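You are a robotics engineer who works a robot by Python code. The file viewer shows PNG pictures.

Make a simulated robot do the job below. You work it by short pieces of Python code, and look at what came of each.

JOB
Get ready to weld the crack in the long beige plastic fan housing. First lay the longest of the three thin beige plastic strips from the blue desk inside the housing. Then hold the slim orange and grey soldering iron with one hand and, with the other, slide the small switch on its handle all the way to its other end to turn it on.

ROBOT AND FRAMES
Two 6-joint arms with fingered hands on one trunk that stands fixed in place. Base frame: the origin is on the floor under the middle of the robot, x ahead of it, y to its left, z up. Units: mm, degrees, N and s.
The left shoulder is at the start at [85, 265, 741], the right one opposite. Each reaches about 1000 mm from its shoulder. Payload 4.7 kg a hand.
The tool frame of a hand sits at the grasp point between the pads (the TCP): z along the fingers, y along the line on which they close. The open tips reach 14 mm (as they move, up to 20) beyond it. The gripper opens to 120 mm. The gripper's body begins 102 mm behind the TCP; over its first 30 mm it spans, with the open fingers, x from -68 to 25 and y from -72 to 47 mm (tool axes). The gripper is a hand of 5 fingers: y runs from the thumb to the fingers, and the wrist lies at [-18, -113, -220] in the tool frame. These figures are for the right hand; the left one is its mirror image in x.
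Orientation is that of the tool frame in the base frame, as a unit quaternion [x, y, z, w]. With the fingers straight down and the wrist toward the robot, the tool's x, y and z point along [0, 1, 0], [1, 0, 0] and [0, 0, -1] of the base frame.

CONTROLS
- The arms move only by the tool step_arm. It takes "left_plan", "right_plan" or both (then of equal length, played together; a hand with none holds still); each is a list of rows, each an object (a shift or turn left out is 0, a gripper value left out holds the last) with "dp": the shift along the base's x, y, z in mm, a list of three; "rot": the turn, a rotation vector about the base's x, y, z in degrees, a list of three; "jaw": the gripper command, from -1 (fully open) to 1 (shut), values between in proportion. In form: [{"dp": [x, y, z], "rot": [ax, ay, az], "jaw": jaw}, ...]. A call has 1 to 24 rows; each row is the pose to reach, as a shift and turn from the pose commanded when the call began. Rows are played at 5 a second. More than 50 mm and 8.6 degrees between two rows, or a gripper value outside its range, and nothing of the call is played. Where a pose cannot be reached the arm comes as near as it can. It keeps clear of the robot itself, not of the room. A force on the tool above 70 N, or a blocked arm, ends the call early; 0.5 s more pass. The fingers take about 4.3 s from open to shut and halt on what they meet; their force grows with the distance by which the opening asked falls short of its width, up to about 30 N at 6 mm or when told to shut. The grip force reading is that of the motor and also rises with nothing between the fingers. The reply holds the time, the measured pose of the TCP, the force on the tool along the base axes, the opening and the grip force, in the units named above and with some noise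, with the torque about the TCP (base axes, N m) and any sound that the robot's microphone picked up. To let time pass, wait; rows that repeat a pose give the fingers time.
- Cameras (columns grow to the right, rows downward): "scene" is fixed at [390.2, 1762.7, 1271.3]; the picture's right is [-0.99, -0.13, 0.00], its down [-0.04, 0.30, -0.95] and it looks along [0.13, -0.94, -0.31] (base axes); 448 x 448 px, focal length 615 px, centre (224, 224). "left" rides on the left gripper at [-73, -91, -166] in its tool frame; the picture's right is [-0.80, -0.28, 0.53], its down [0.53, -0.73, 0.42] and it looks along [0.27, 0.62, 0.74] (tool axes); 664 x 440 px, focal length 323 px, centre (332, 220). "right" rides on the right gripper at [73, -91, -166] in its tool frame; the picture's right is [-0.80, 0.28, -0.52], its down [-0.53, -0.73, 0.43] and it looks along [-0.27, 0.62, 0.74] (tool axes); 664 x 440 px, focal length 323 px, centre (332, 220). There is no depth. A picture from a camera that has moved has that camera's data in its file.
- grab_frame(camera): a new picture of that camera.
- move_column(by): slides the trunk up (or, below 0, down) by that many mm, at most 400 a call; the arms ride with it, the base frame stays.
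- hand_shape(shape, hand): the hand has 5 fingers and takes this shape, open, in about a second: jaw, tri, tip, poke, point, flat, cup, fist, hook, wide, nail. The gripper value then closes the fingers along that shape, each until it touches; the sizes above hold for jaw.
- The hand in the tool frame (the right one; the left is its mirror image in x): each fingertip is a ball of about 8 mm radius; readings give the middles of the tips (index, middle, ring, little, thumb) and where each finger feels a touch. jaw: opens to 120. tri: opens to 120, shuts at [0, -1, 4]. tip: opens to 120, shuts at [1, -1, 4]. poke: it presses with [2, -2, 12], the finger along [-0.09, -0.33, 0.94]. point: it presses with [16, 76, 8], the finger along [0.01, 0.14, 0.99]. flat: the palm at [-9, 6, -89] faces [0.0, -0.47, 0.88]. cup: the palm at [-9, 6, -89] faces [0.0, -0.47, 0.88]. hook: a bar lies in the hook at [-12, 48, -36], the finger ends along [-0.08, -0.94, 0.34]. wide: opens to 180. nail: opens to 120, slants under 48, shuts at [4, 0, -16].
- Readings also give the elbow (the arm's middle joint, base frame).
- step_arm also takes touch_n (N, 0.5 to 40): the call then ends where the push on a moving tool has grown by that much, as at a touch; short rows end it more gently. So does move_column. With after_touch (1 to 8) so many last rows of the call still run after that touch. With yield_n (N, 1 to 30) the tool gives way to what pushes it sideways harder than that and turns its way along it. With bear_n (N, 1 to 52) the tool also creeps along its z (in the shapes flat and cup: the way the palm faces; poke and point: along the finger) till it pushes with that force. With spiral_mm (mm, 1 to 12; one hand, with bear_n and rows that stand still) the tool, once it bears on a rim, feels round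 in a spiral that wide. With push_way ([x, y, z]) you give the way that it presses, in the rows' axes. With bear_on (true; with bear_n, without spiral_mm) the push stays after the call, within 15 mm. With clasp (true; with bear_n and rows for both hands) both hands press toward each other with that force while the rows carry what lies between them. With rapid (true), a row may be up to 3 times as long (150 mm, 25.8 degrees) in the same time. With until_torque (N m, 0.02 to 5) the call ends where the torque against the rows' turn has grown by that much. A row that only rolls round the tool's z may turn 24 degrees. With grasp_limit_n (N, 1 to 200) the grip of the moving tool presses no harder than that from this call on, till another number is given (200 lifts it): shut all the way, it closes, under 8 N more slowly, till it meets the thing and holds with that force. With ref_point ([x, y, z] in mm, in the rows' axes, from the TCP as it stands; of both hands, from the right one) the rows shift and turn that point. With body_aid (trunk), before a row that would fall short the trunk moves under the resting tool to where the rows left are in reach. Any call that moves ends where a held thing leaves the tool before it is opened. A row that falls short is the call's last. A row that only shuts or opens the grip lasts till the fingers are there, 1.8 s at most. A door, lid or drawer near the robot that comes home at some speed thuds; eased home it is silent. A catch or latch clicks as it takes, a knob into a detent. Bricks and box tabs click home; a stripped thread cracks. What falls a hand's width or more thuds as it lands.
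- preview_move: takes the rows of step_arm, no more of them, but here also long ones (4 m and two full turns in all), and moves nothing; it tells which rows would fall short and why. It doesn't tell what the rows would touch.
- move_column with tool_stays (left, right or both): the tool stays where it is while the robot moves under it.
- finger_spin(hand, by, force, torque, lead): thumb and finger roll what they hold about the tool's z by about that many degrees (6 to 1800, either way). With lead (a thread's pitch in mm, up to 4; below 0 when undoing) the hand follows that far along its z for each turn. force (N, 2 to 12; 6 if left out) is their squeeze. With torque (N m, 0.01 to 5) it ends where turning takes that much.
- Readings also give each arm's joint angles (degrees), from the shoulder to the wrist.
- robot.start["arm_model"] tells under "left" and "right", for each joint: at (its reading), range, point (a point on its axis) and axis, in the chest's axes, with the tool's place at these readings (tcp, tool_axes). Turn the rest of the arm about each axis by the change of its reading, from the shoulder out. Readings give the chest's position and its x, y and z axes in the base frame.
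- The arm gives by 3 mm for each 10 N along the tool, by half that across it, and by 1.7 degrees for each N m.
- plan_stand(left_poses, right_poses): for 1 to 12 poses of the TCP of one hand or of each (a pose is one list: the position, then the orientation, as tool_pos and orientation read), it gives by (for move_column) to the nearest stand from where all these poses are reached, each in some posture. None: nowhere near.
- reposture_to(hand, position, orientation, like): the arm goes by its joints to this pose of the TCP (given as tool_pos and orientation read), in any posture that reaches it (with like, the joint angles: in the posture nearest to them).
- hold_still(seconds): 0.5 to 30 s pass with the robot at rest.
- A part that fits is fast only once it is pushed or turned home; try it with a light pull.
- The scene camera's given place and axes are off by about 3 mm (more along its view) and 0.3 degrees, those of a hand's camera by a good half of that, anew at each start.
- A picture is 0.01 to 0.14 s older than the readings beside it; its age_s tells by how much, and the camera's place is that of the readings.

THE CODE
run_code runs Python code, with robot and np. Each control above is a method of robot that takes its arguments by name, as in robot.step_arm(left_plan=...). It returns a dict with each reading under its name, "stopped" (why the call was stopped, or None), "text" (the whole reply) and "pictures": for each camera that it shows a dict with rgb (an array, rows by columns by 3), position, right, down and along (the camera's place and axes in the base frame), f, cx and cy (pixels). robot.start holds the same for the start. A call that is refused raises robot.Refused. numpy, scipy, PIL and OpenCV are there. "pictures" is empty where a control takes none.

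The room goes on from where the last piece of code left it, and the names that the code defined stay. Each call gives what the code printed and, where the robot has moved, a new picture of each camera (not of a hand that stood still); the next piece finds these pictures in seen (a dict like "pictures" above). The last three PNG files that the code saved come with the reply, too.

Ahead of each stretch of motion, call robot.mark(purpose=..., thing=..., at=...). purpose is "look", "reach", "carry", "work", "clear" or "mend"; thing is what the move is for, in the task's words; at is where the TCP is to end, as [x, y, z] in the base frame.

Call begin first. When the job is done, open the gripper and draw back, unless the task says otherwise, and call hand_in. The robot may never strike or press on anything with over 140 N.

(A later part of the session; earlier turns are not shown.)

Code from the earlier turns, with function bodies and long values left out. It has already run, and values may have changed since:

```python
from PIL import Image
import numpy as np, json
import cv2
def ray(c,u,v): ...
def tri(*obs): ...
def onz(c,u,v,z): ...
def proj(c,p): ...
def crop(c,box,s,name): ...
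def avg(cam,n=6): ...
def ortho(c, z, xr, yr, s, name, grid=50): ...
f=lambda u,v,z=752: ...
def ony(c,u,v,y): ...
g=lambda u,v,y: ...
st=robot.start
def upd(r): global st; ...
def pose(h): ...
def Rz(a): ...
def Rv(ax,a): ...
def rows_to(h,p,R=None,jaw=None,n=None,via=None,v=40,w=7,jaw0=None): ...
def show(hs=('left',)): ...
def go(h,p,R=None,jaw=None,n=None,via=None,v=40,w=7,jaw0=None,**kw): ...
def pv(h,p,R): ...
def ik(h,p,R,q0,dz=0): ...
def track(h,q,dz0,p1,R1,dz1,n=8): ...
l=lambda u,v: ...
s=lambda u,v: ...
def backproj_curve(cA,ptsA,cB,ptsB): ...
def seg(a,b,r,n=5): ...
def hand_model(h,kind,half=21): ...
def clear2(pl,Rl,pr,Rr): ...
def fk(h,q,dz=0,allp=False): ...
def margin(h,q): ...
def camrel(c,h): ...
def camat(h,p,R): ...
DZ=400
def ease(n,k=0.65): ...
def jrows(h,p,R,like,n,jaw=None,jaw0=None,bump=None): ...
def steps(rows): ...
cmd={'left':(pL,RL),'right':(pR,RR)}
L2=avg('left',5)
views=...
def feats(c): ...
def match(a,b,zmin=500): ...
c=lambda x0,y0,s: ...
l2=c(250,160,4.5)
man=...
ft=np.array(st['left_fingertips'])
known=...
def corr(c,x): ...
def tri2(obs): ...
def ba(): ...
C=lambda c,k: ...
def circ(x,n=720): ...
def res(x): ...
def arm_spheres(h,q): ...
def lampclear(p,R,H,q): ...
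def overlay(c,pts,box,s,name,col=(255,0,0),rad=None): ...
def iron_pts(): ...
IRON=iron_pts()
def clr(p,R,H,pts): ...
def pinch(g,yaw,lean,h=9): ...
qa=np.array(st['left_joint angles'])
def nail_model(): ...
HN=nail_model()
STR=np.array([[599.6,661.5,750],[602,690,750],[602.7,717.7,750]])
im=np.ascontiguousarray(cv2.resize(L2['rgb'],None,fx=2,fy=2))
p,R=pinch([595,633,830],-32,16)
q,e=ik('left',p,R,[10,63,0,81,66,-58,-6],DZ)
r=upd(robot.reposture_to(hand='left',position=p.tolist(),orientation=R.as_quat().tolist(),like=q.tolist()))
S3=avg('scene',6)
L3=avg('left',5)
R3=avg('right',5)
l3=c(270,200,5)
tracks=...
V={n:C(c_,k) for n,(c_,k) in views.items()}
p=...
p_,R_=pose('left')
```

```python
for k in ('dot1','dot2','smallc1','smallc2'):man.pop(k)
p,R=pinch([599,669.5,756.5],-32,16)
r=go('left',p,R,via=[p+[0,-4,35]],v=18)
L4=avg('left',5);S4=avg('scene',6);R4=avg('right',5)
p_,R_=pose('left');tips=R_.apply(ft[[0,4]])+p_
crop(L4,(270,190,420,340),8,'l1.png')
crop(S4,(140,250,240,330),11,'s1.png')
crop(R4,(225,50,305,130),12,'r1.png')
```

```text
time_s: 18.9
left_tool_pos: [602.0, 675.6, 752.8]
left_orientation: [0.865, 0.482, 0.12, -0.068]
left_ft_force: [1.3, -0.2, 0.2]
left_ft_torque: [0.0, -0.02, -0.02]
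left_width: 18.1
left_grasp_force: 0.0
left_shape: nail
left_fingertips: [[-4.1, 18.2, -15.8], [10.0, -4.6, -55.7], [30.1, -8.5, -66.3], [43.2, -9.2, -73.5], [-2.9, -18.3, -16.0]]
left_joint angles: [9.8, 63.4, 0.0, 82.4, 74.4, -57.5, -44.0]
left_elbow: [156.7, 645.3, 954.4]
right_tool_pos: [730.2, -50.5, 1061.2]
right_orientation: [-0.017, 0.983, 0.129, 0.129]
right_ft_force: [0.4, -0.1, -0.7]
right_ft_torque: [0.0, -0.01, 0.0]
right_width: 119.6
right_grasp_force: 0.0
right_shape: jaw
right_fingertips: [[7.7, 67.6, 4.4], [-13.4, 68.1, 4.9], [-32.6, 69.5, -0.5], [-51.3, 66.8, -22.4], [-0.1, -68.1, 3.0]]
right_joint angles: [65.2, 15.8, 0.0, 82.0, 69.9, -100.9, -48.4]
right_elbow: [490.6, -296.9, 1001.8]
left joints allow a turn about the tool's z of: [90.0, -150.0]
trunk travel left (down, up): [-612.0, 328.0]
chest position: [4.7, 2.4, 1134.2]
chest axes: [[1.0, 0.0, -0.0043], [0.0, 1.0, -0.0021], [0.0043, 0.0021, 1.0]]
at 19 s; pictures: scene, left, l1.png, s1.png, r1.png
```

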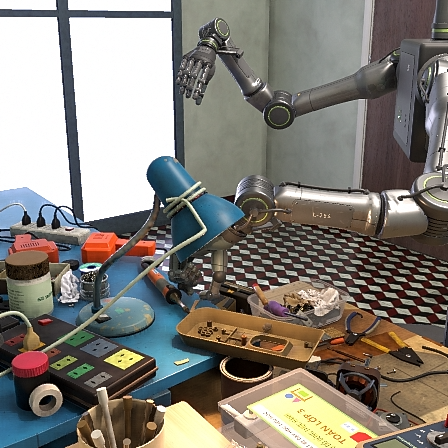

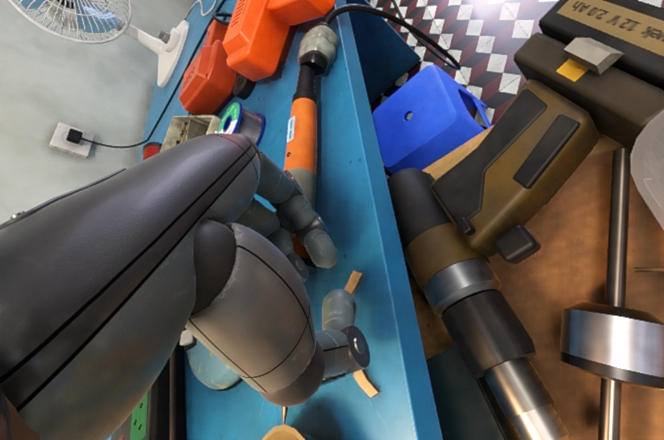

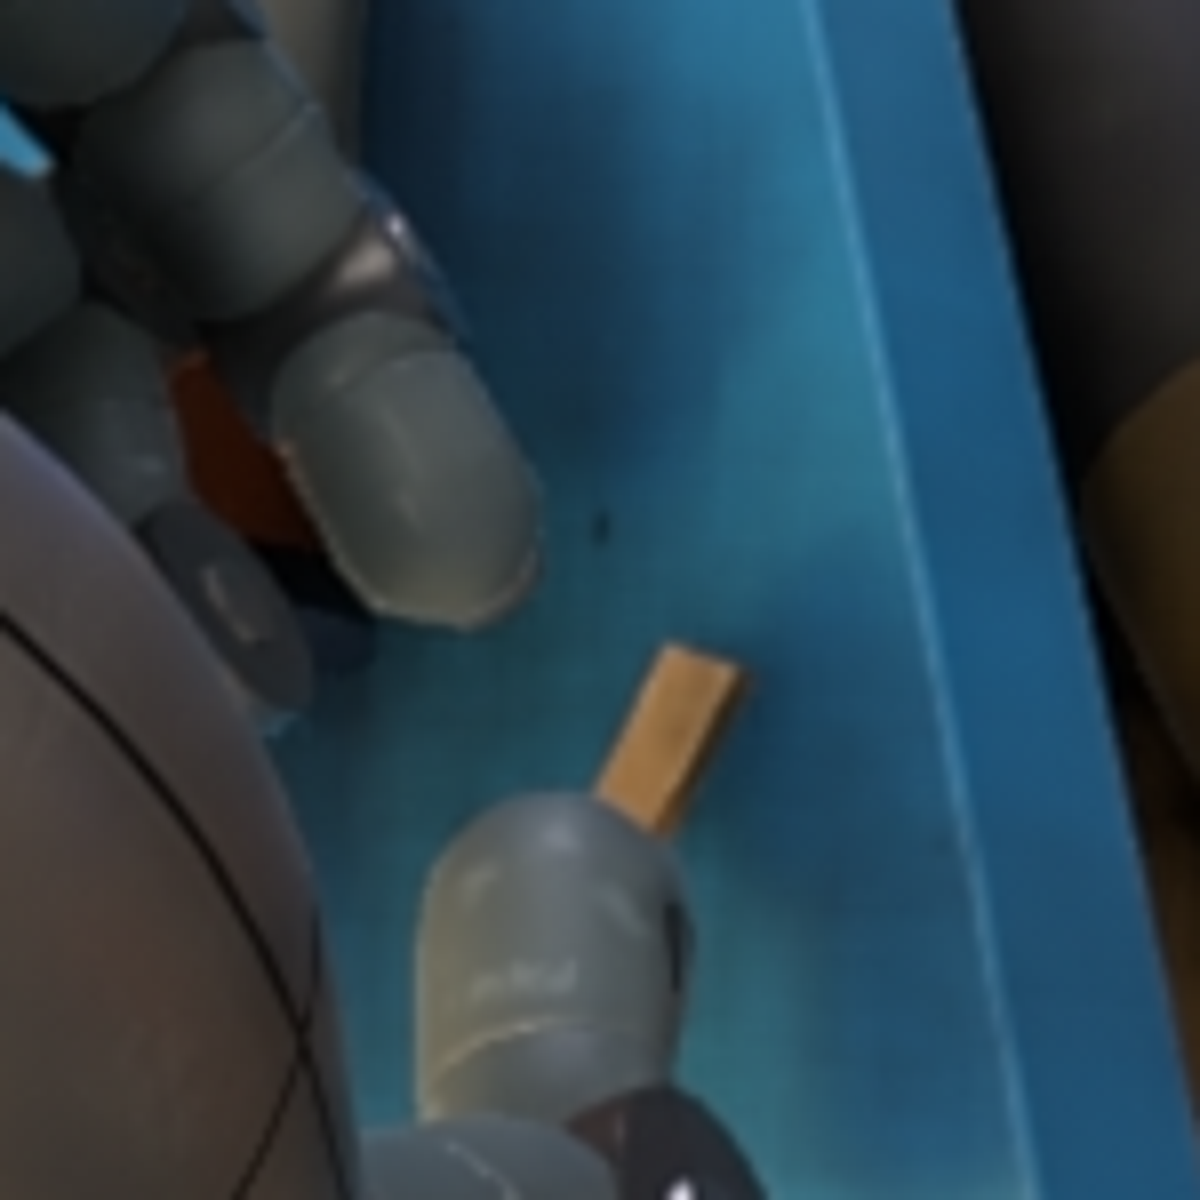

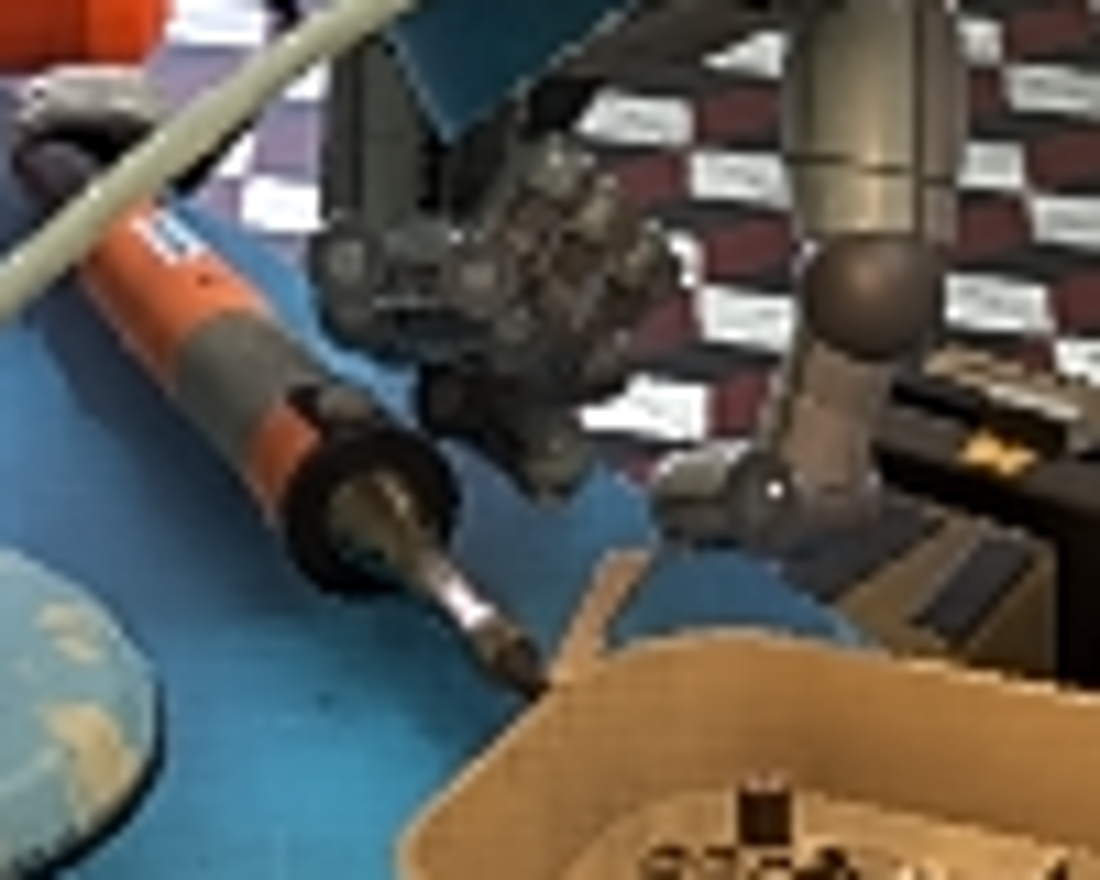

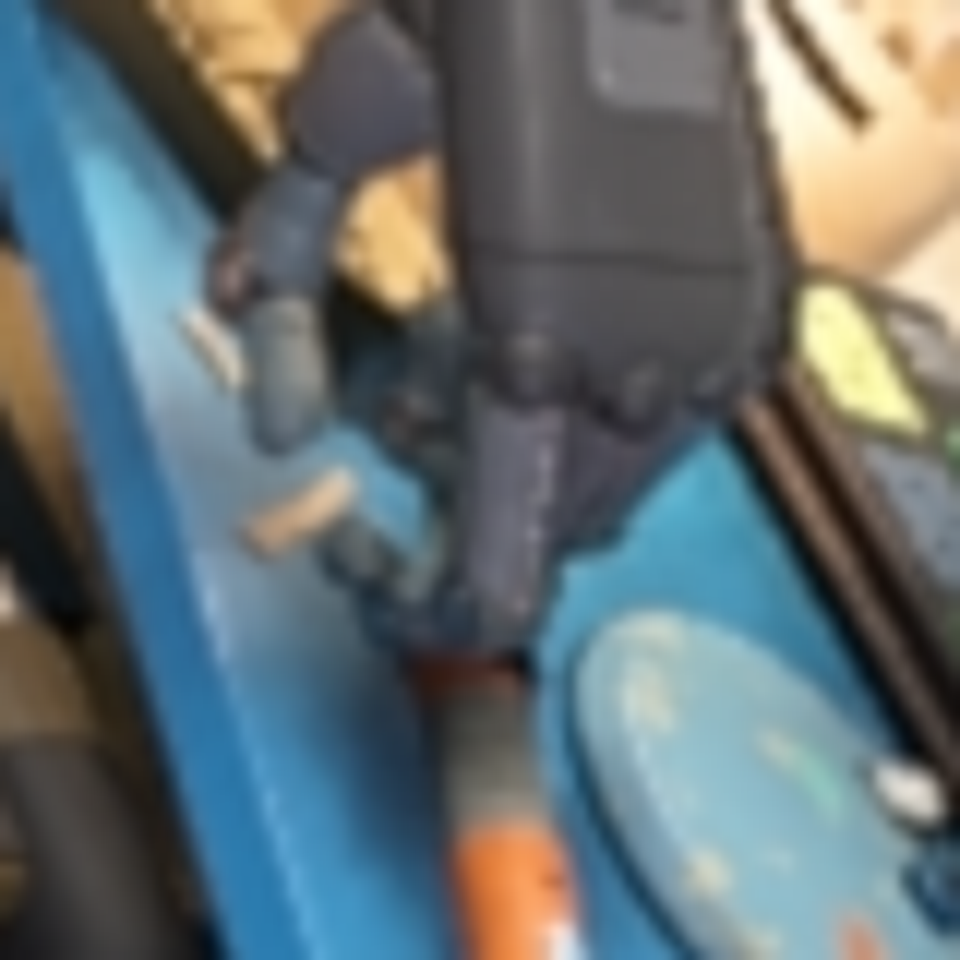

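```python
l4=c(270,190,8)
for nm,CC in [('raw',lambda c_:c_),('fit',lambda c_:C(c_,'left'))]:
    print(nm,tri((CC(L4),*l4(672,643)),(CC(L3),*l3(630,627))),tri((CC(L4),*l4(738,670)),(CC(L3),*l3(671,648))),'dot',tri((CC(L4),*l4(601,525)),(CC(L3),*l3(587,555))))
    print(' on749',onz(CC(L4),*l4(672,643),749),onz(CC(L4),*l4(738,670),749))
    print(' tips px',(proj(CC(L4),tips)-[270,190])*8)
print(tips,tips.mean(0))
Vc=C(L4,'left')
nails=[R_.apply([x,y,-7.5])+p_-[0,0,10.5] for y in (10,-10) for x in np.linspace(-8,1,10)]
overlay(Vc,np.vstack([np.c_[tips,[8.5,9]],np.c_[nails,np.full(20,.3)]]),(270,190,420,340),8,'l1.png')
overlay(C(S4,'scene'),np.vstack([np.c_[tips,[8.5,9]],np.c_[nails,np.full(20,.3)]]),(160,275,220,320),16,'s1.png')
```

```text
raw (array([604.3, 662.4, 743.1]), [0.1, 0.1]) (array([595.5, 660.8, 744.4]), [0.3, 0.3]) dot (array([617.8, 657.4, 742.2]), [0.3, 0.3])
 on749 [598.8 661.  749. ] [591.6 660.  749. ]
 tips px [[405.48183668 502.49684832]
 [528.90840957 941.14934484]]
fit (array([606.2, 665.3, 743.3]), [0.2, 0.2]) (array([597.4, 663.8, 744.6]), [0.4, 0.4]) dot (array([619.7, 660.2, 742.6]), [0.4, 0.4])
 on749 [600.9 664.2 749. ] [593.6 663.1 749. ]
 tips px [[439.37627374 476.49880186]
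 [566.43331579 909.44462111]]
[[613.15856981 658.98721494 766.84249595]
 [582.69293138 679.11740503 767.43437608]] [597.9257506  669.05230999 767.13843601]
at 19 s; pictures: l1.png, s1.png
```

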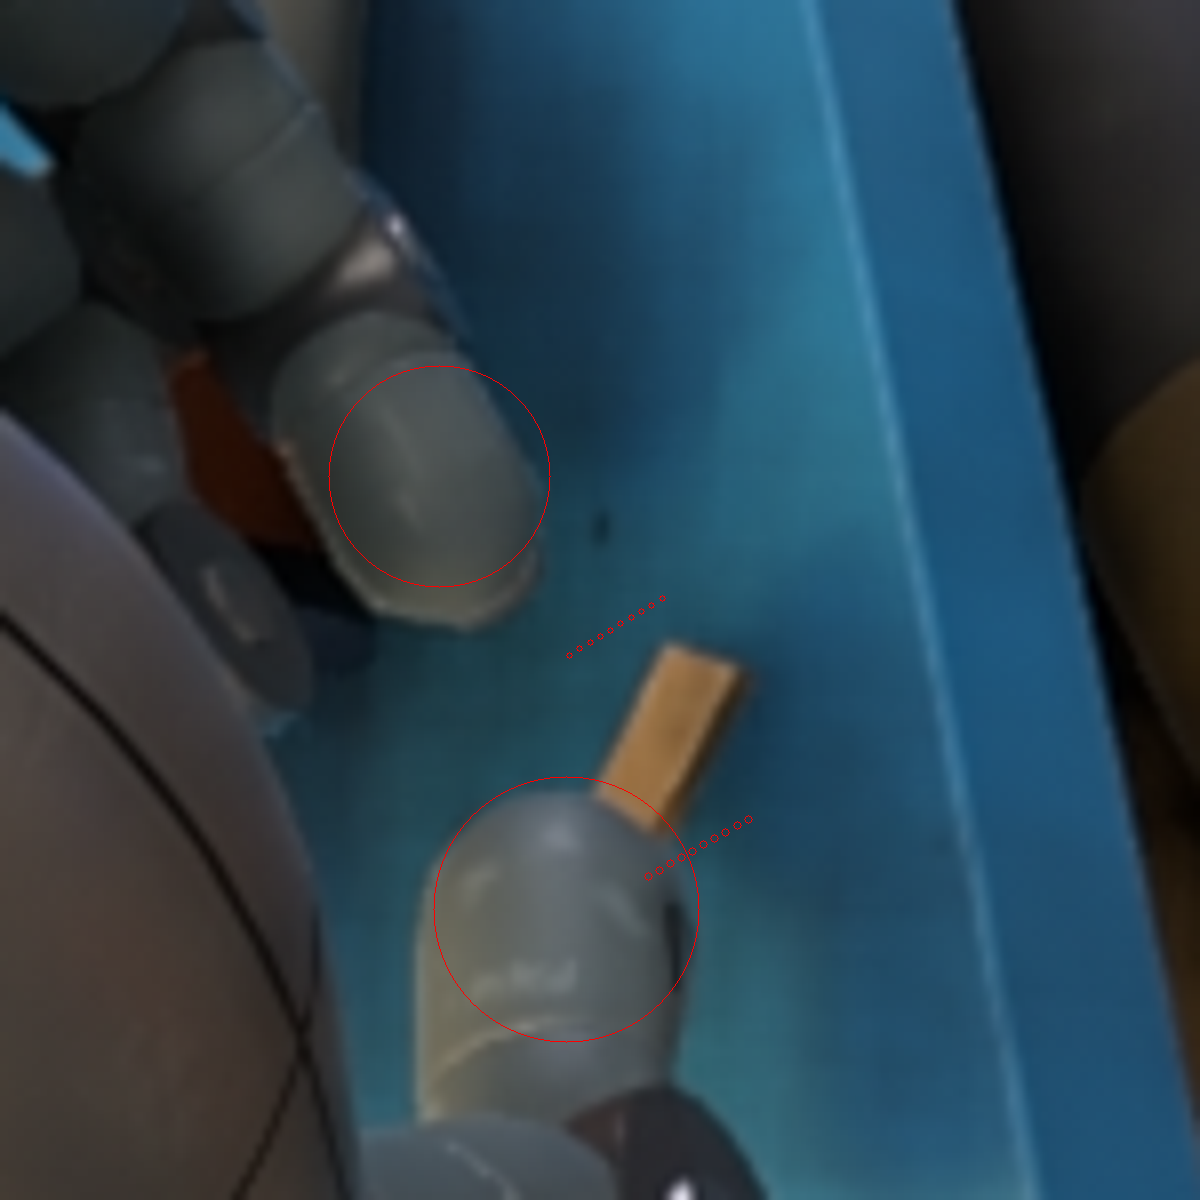

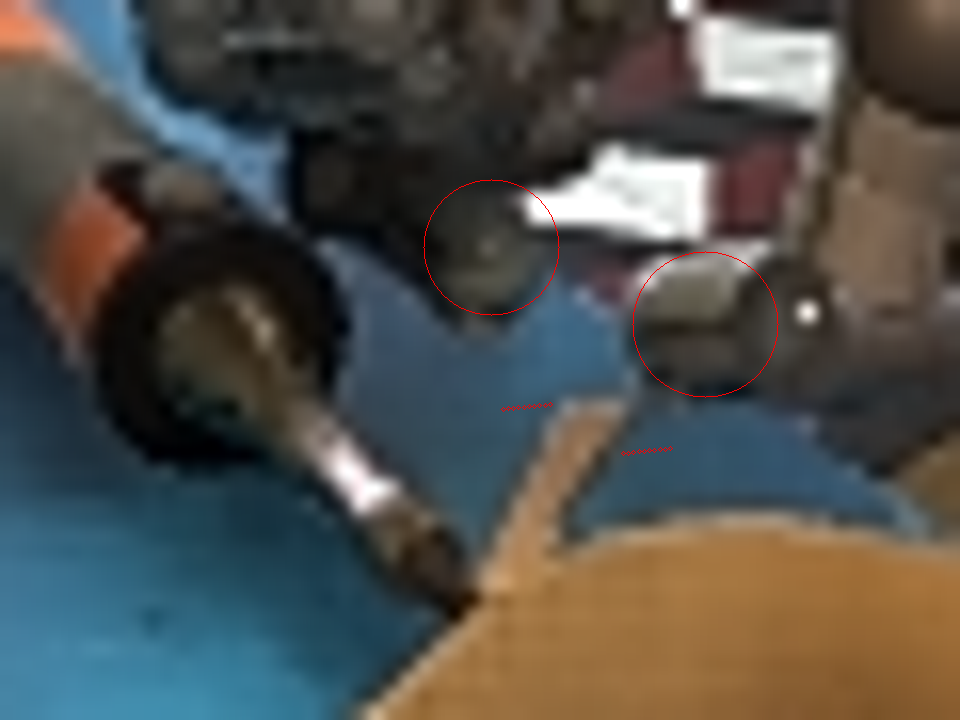

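```python
rows=[{'dp':[1.8,1.8,-4]}]+[{'dp':[1.8,1.8,-z]} for z in np.arange(6,20,1.2)]
r=upd(robot.step_arm(left_plan=rows,touch_n=2.5));print(r['text'])
L5=avg('left',5);S5=avg('scene',6);R5=avg('right',5)
p_,R_=pose('left');ft=np.array(st['left_fingertips']);tips=R_.apply(ft[[0,4]])+p_;print(tips)
crop(L5,(270,190,420,340),8,'l1.png')
crop(S5,(140,250,240,330),11,'s1.png')
crop(R5,(225,50,305,130),12,'r1.png')
```

```text
time_s: 21.1
left_tool_pos: [604.4, 677.7, 741.5]
left_orientation: [0.865, 0.483, 0.12, -0.067]
left_ft_force: [-0.3, -0.4, 1.2]
left_ft_torque: [0.0, 0.01, -0.02]
left_width: 17.6
left_grasp_force: 0.0
left_shape: nail
left_fingertips: [[-3.2, 17.7, -14.6], [10.0, -4.6, -55.7], [30.1, -8.5, -66.3], [43.2, -9.2, -73.5], [-2.9, -18.3, -16.0]]
left_touch: [[-7.8, 12.3, -6.2], -, -, -, -]
left_joint angles: [10.2, 62.2, 0.0, 80.9, 73.9, -57.3, -45.4]
left_elbow: [157.7, 640.6, 945.6]
right_tool_pos: [730.2, -50.3, 1061.1]
right_orientation: [-0.017, 0.983, 0.129, 0.129]
right_ft_force: [0.4, -0.8, -0.2]
right_ft_torque: [-0.01, -0.02, 0.01]
right_width: 119.6
right_grasp_force: 0.1
right_shape: jaw
right_fingertips: [[7.7, 67.6, 4.4], [-13.4, 68.1, 4.9], [-32.6, 69.5, -0.5], [-51.3, 66.8, -22.4], [-0.1, -68.1, 3.0]]
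right_joint angles: [65.2, 15.8, 0.0, 81.9, 69.9, -100.9, -48.4]
right_elbow: [490.6, -296.9, 1001.8]
left joints allow a turn about the tool's z of: [100.0, -150.0]
trunk travel left (down, up): [-612.0, 328.0]
chest position: [4.6, 2.3, 1134.2]
chest axes: [[1.0, 0.0, -0.0042], [-0.0001, 1.0, -0.002], [0.0042, 0.002, 1.0]]
stopped in row 8 (left hand): the force on the tool changed by as much as was asked; the commanded pose now lies on the row's line, as far along as the tool got
[[615.76787894 662.40922028 754.67776096]
 [585.07160784 681.21742358 756.1061969 ]]
at 21 s; pictures: scene, left, l1.png, s1.png, r1.png
```

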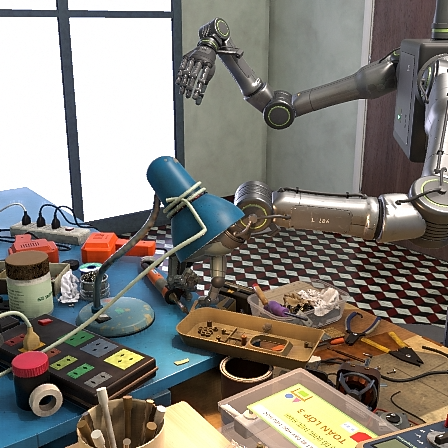

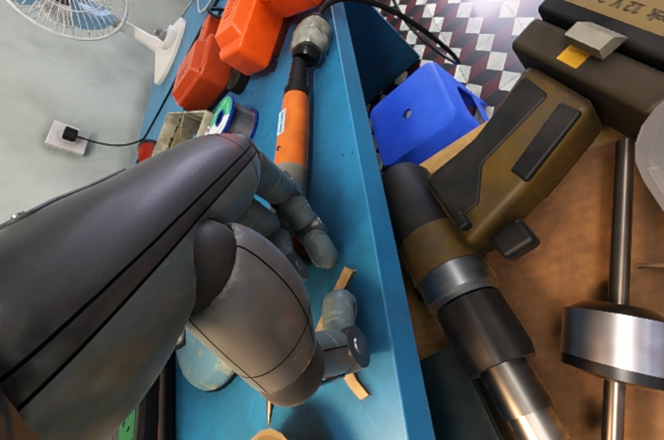

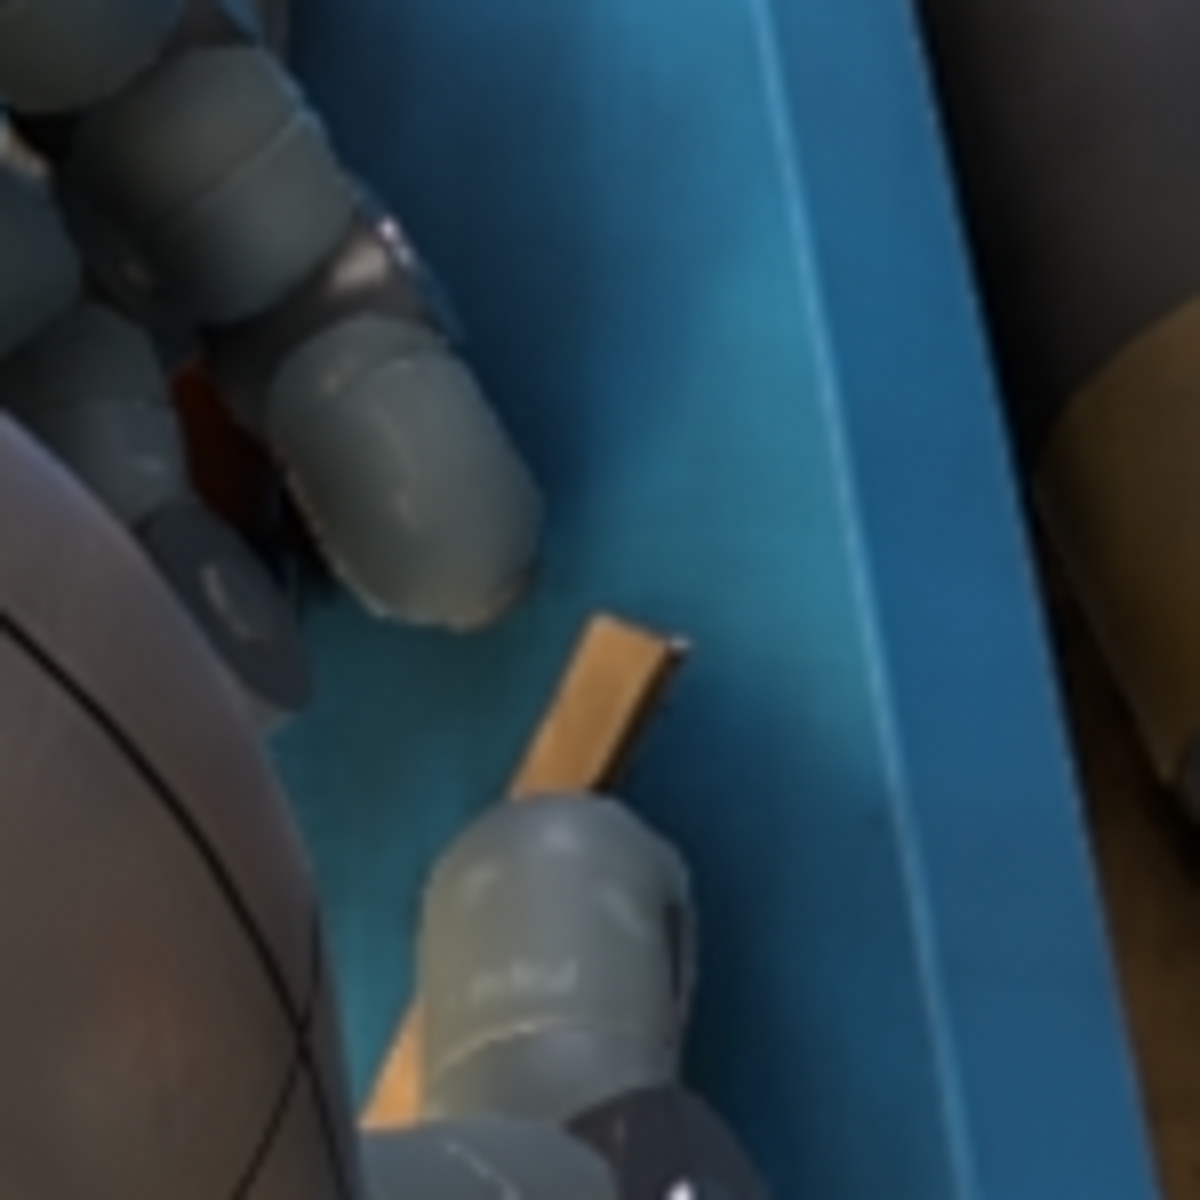

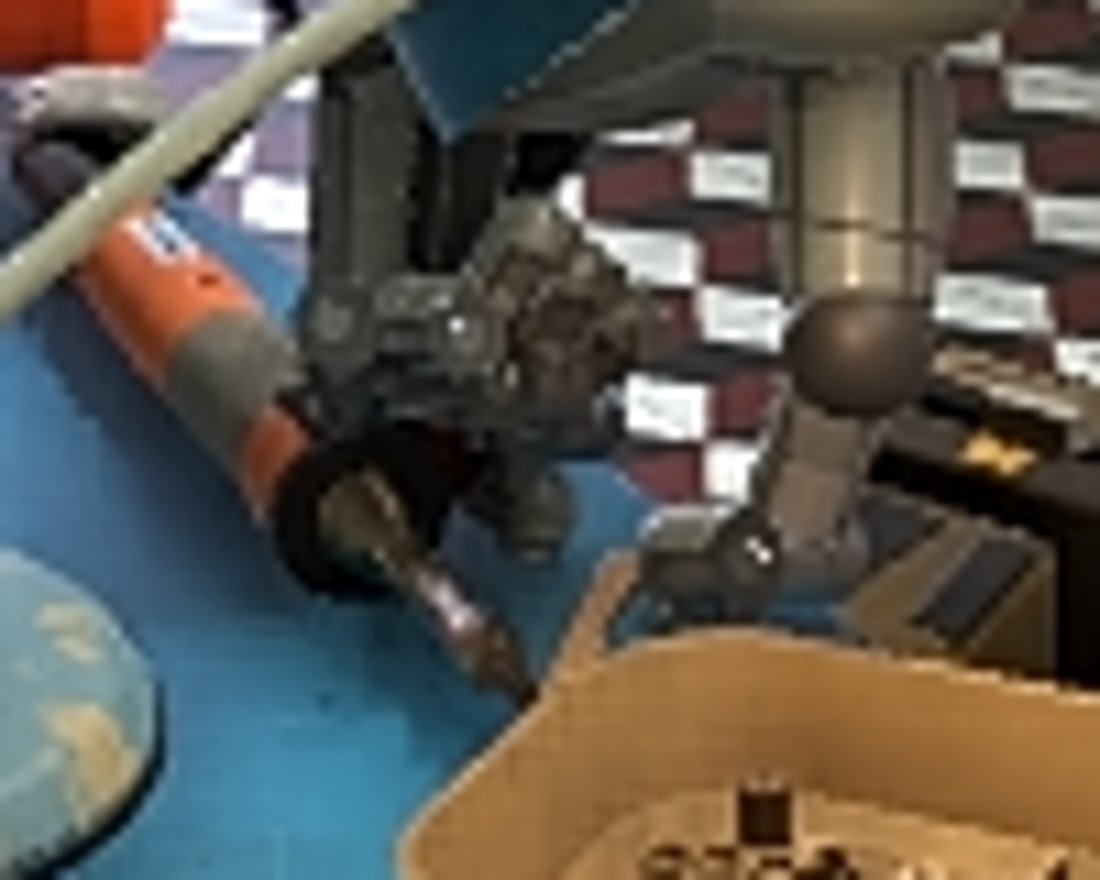

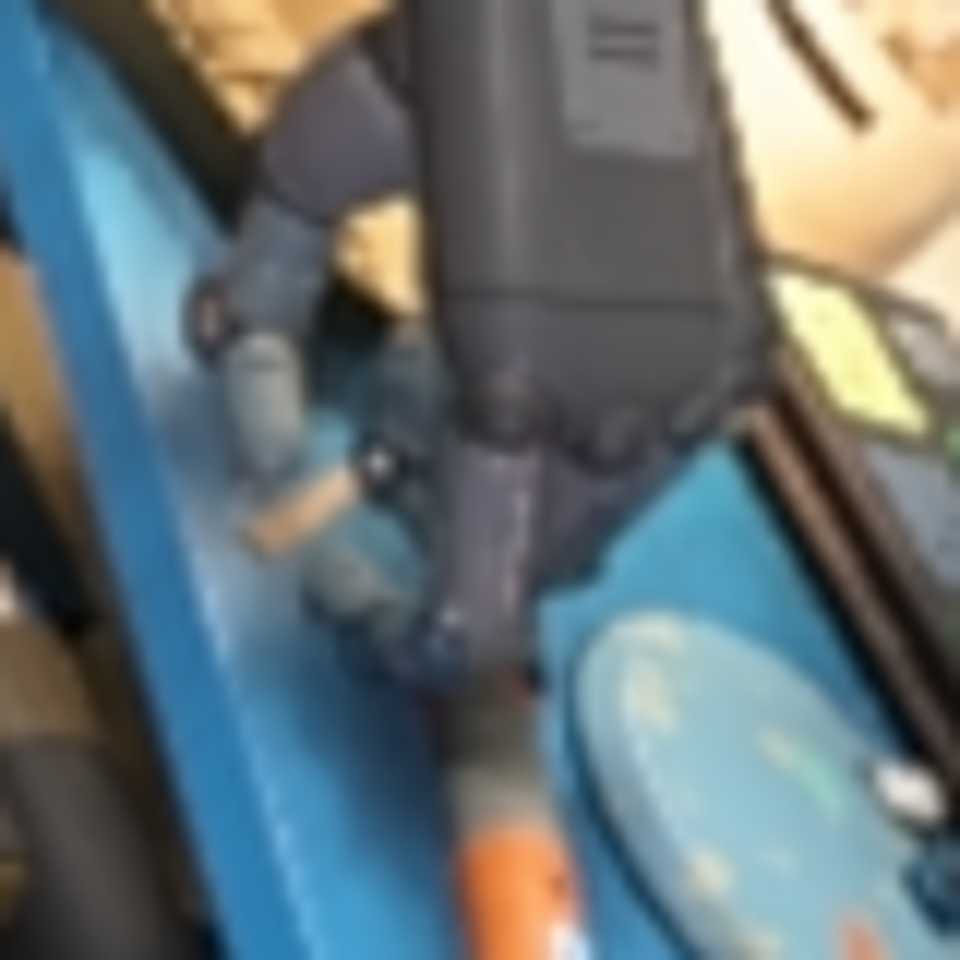

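```python
rows=[{'dp':[0,0,0]}]*2+[{'dp':[0,0,0],'jaw':1.0}]*3
r=upd(robot.step_arm(left_plan=rows,bear_n=3,grasp_limit_n=5,push_way=[0,0,-1]))
def brief(hs=('left',)):
    print('\n'.join(x for x in st['text'].split('\n') if not any(x.startswith(h) for h in ('left','right') if h not in hs) and not x.startswith(('chest','trunk'))))
brief()
L6=avg('left',5);S6=avg('scene',6)
crop(L6,(270,190,420,400),6,'l1.png')
crop(S6,(140,250,240,330),11,'s1.png')
```

```text
time_s: 23.6
left_tool_pos: [605.4, 678.3, 740.4]
left_orientation: [0.865, 0.482, 0.12, -0.068]
left_ft_force: [0.4, 1.3, 2.3]
left_mean force: [0.26, -0.46, 2.35]
left_ft_torque: [-0.01, -0.01, 0.02]
left_width: 2.4
left_grasp_force: 4.9
left_shape: nail
left_fingertips: [[-4.7, 8.3, -15.4], [10.0, -4.2, -65.4], [30.4, -7.6, -73.0], [42.6, -8.4, -80.4], [-2.3, -12.4, -16.0]]
left_touch: [[-2.8, 2.3, -8.2], -, -, -, [-1.0, -5.5, -8.5]]
left_joint angles: [10.3, 62.1, 0.0, 80.7, 73.9, -57.3, -45.6]
left_elbow: [158.6, 642.5, 944.7]
left joints allow a turn about the tool's z of: [100.0, -150.0]
at 24 s; pictures: scene, left, l1.png, s1.png
```

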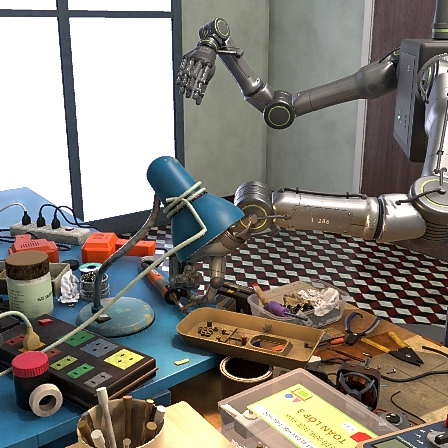

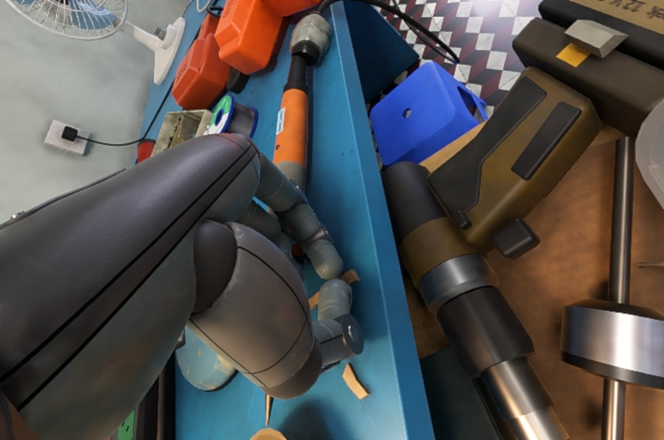

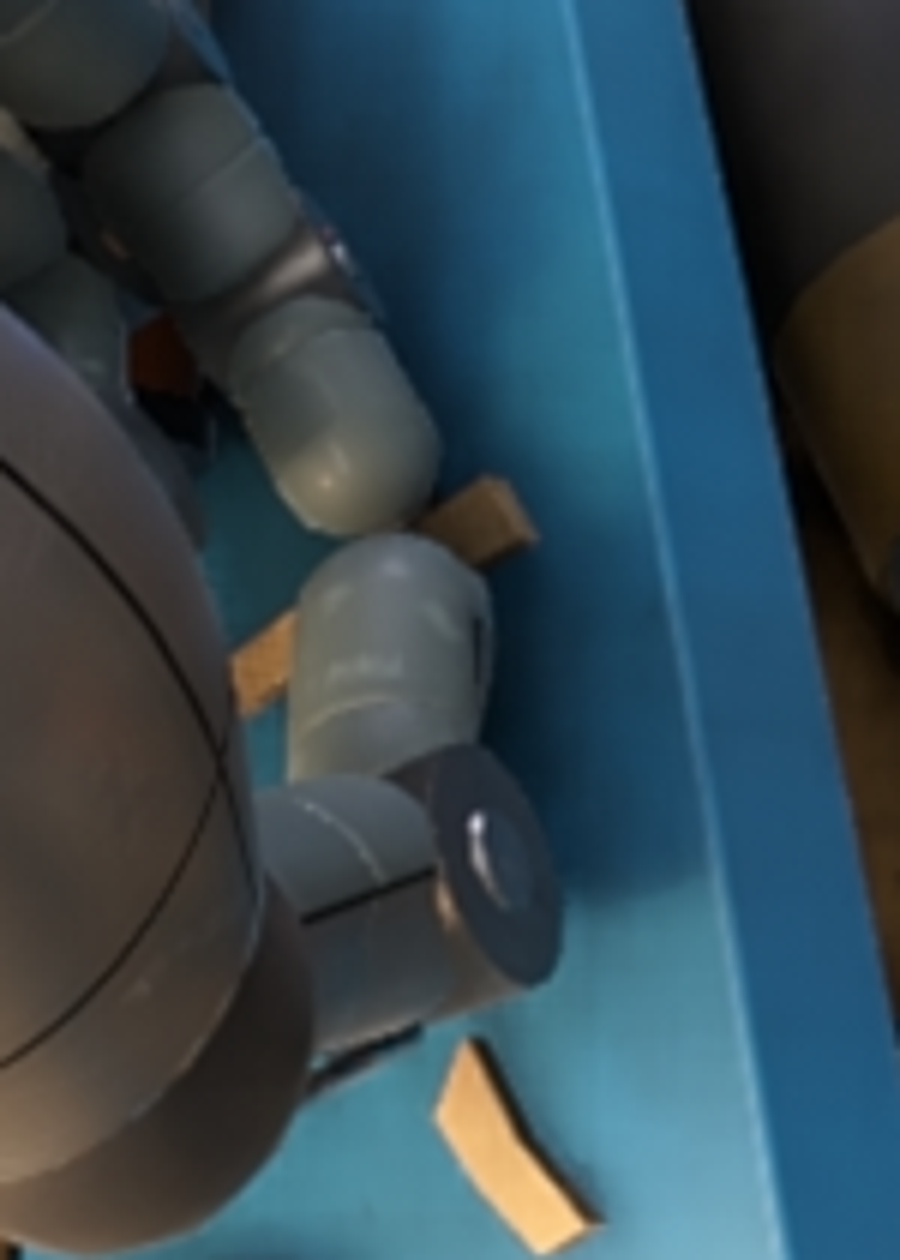

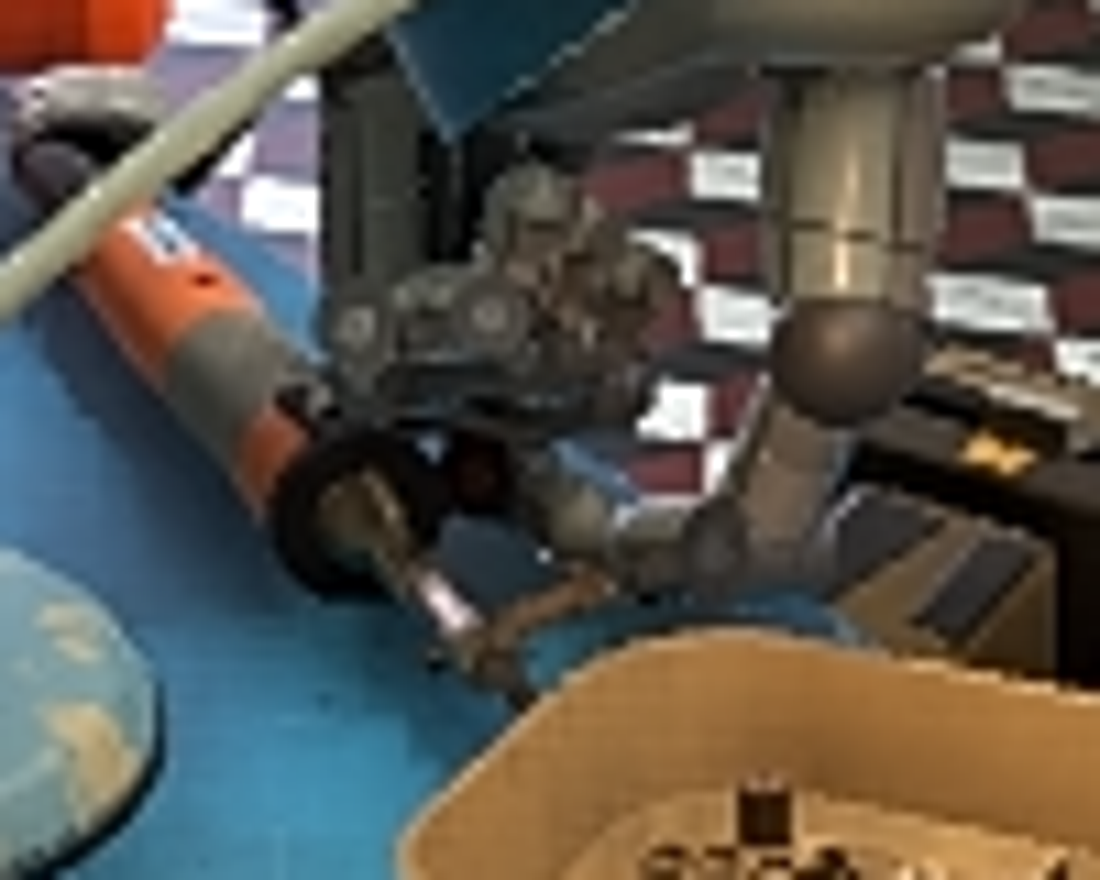

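```python
robot.mark(purpose='carry',thing='longest thin beige plastic strip',at=[500,805,755])
rows=[{'dp':d} for d in ([-1,-0.5,2.5],[-6,-3.5,4],[-13,-7.5,6],[-19,-10,12],[-23,-10,20],[-26,-8,28])]
r=upd(robot.step_arm(left_plan=rows));brief()
cmd['left']=(pose('left')[0],cmd['left'][1])
L7=avg('left',5);S7=avg('scene',6);R7=avg('right',5)
crop(L7,(220,190,470,440),4,'l1.png')
crop(S7,(140,250,240,330),11,'s1.png')
crop(R7,(205,30,305,130),10,'r1.png')
```

```text
time_s: 25.0
left_tool_pos: [582.7, 666.2, 758.2]
left_orientation: [0.865, 0.483, 0.121, -0.067]
left_ft_force: [-0.1, 0.6, -0.1]
left_ft_torque: [-0.01, -0.02, 0.03]
left_width: 0.2
left_grasp_force: 2.8
left_shape: nail
left_fingertips: [[-5.4, 6.9, -15.6], [9.4, -4.9, -68.0], [29.9, -5.7, -75.7], [44.4, -6.8, -82.2], [-2.6, -9.1, -17.3]]
left_joint angles: [5.9, 65.8, 0.0, 87.4, 75.1, -55.5, -40.4]
left_elbow: [133.6, 655.7, 965.0]
left joints allow a turn about the tool's z of: [80.0, -140.0]
stopped in row 5 (left hand): the held thing left the tool; the commanded pose is now the measured one
at 25 s; pictures: scene, left, l1.png, s1.png, r1.png
```

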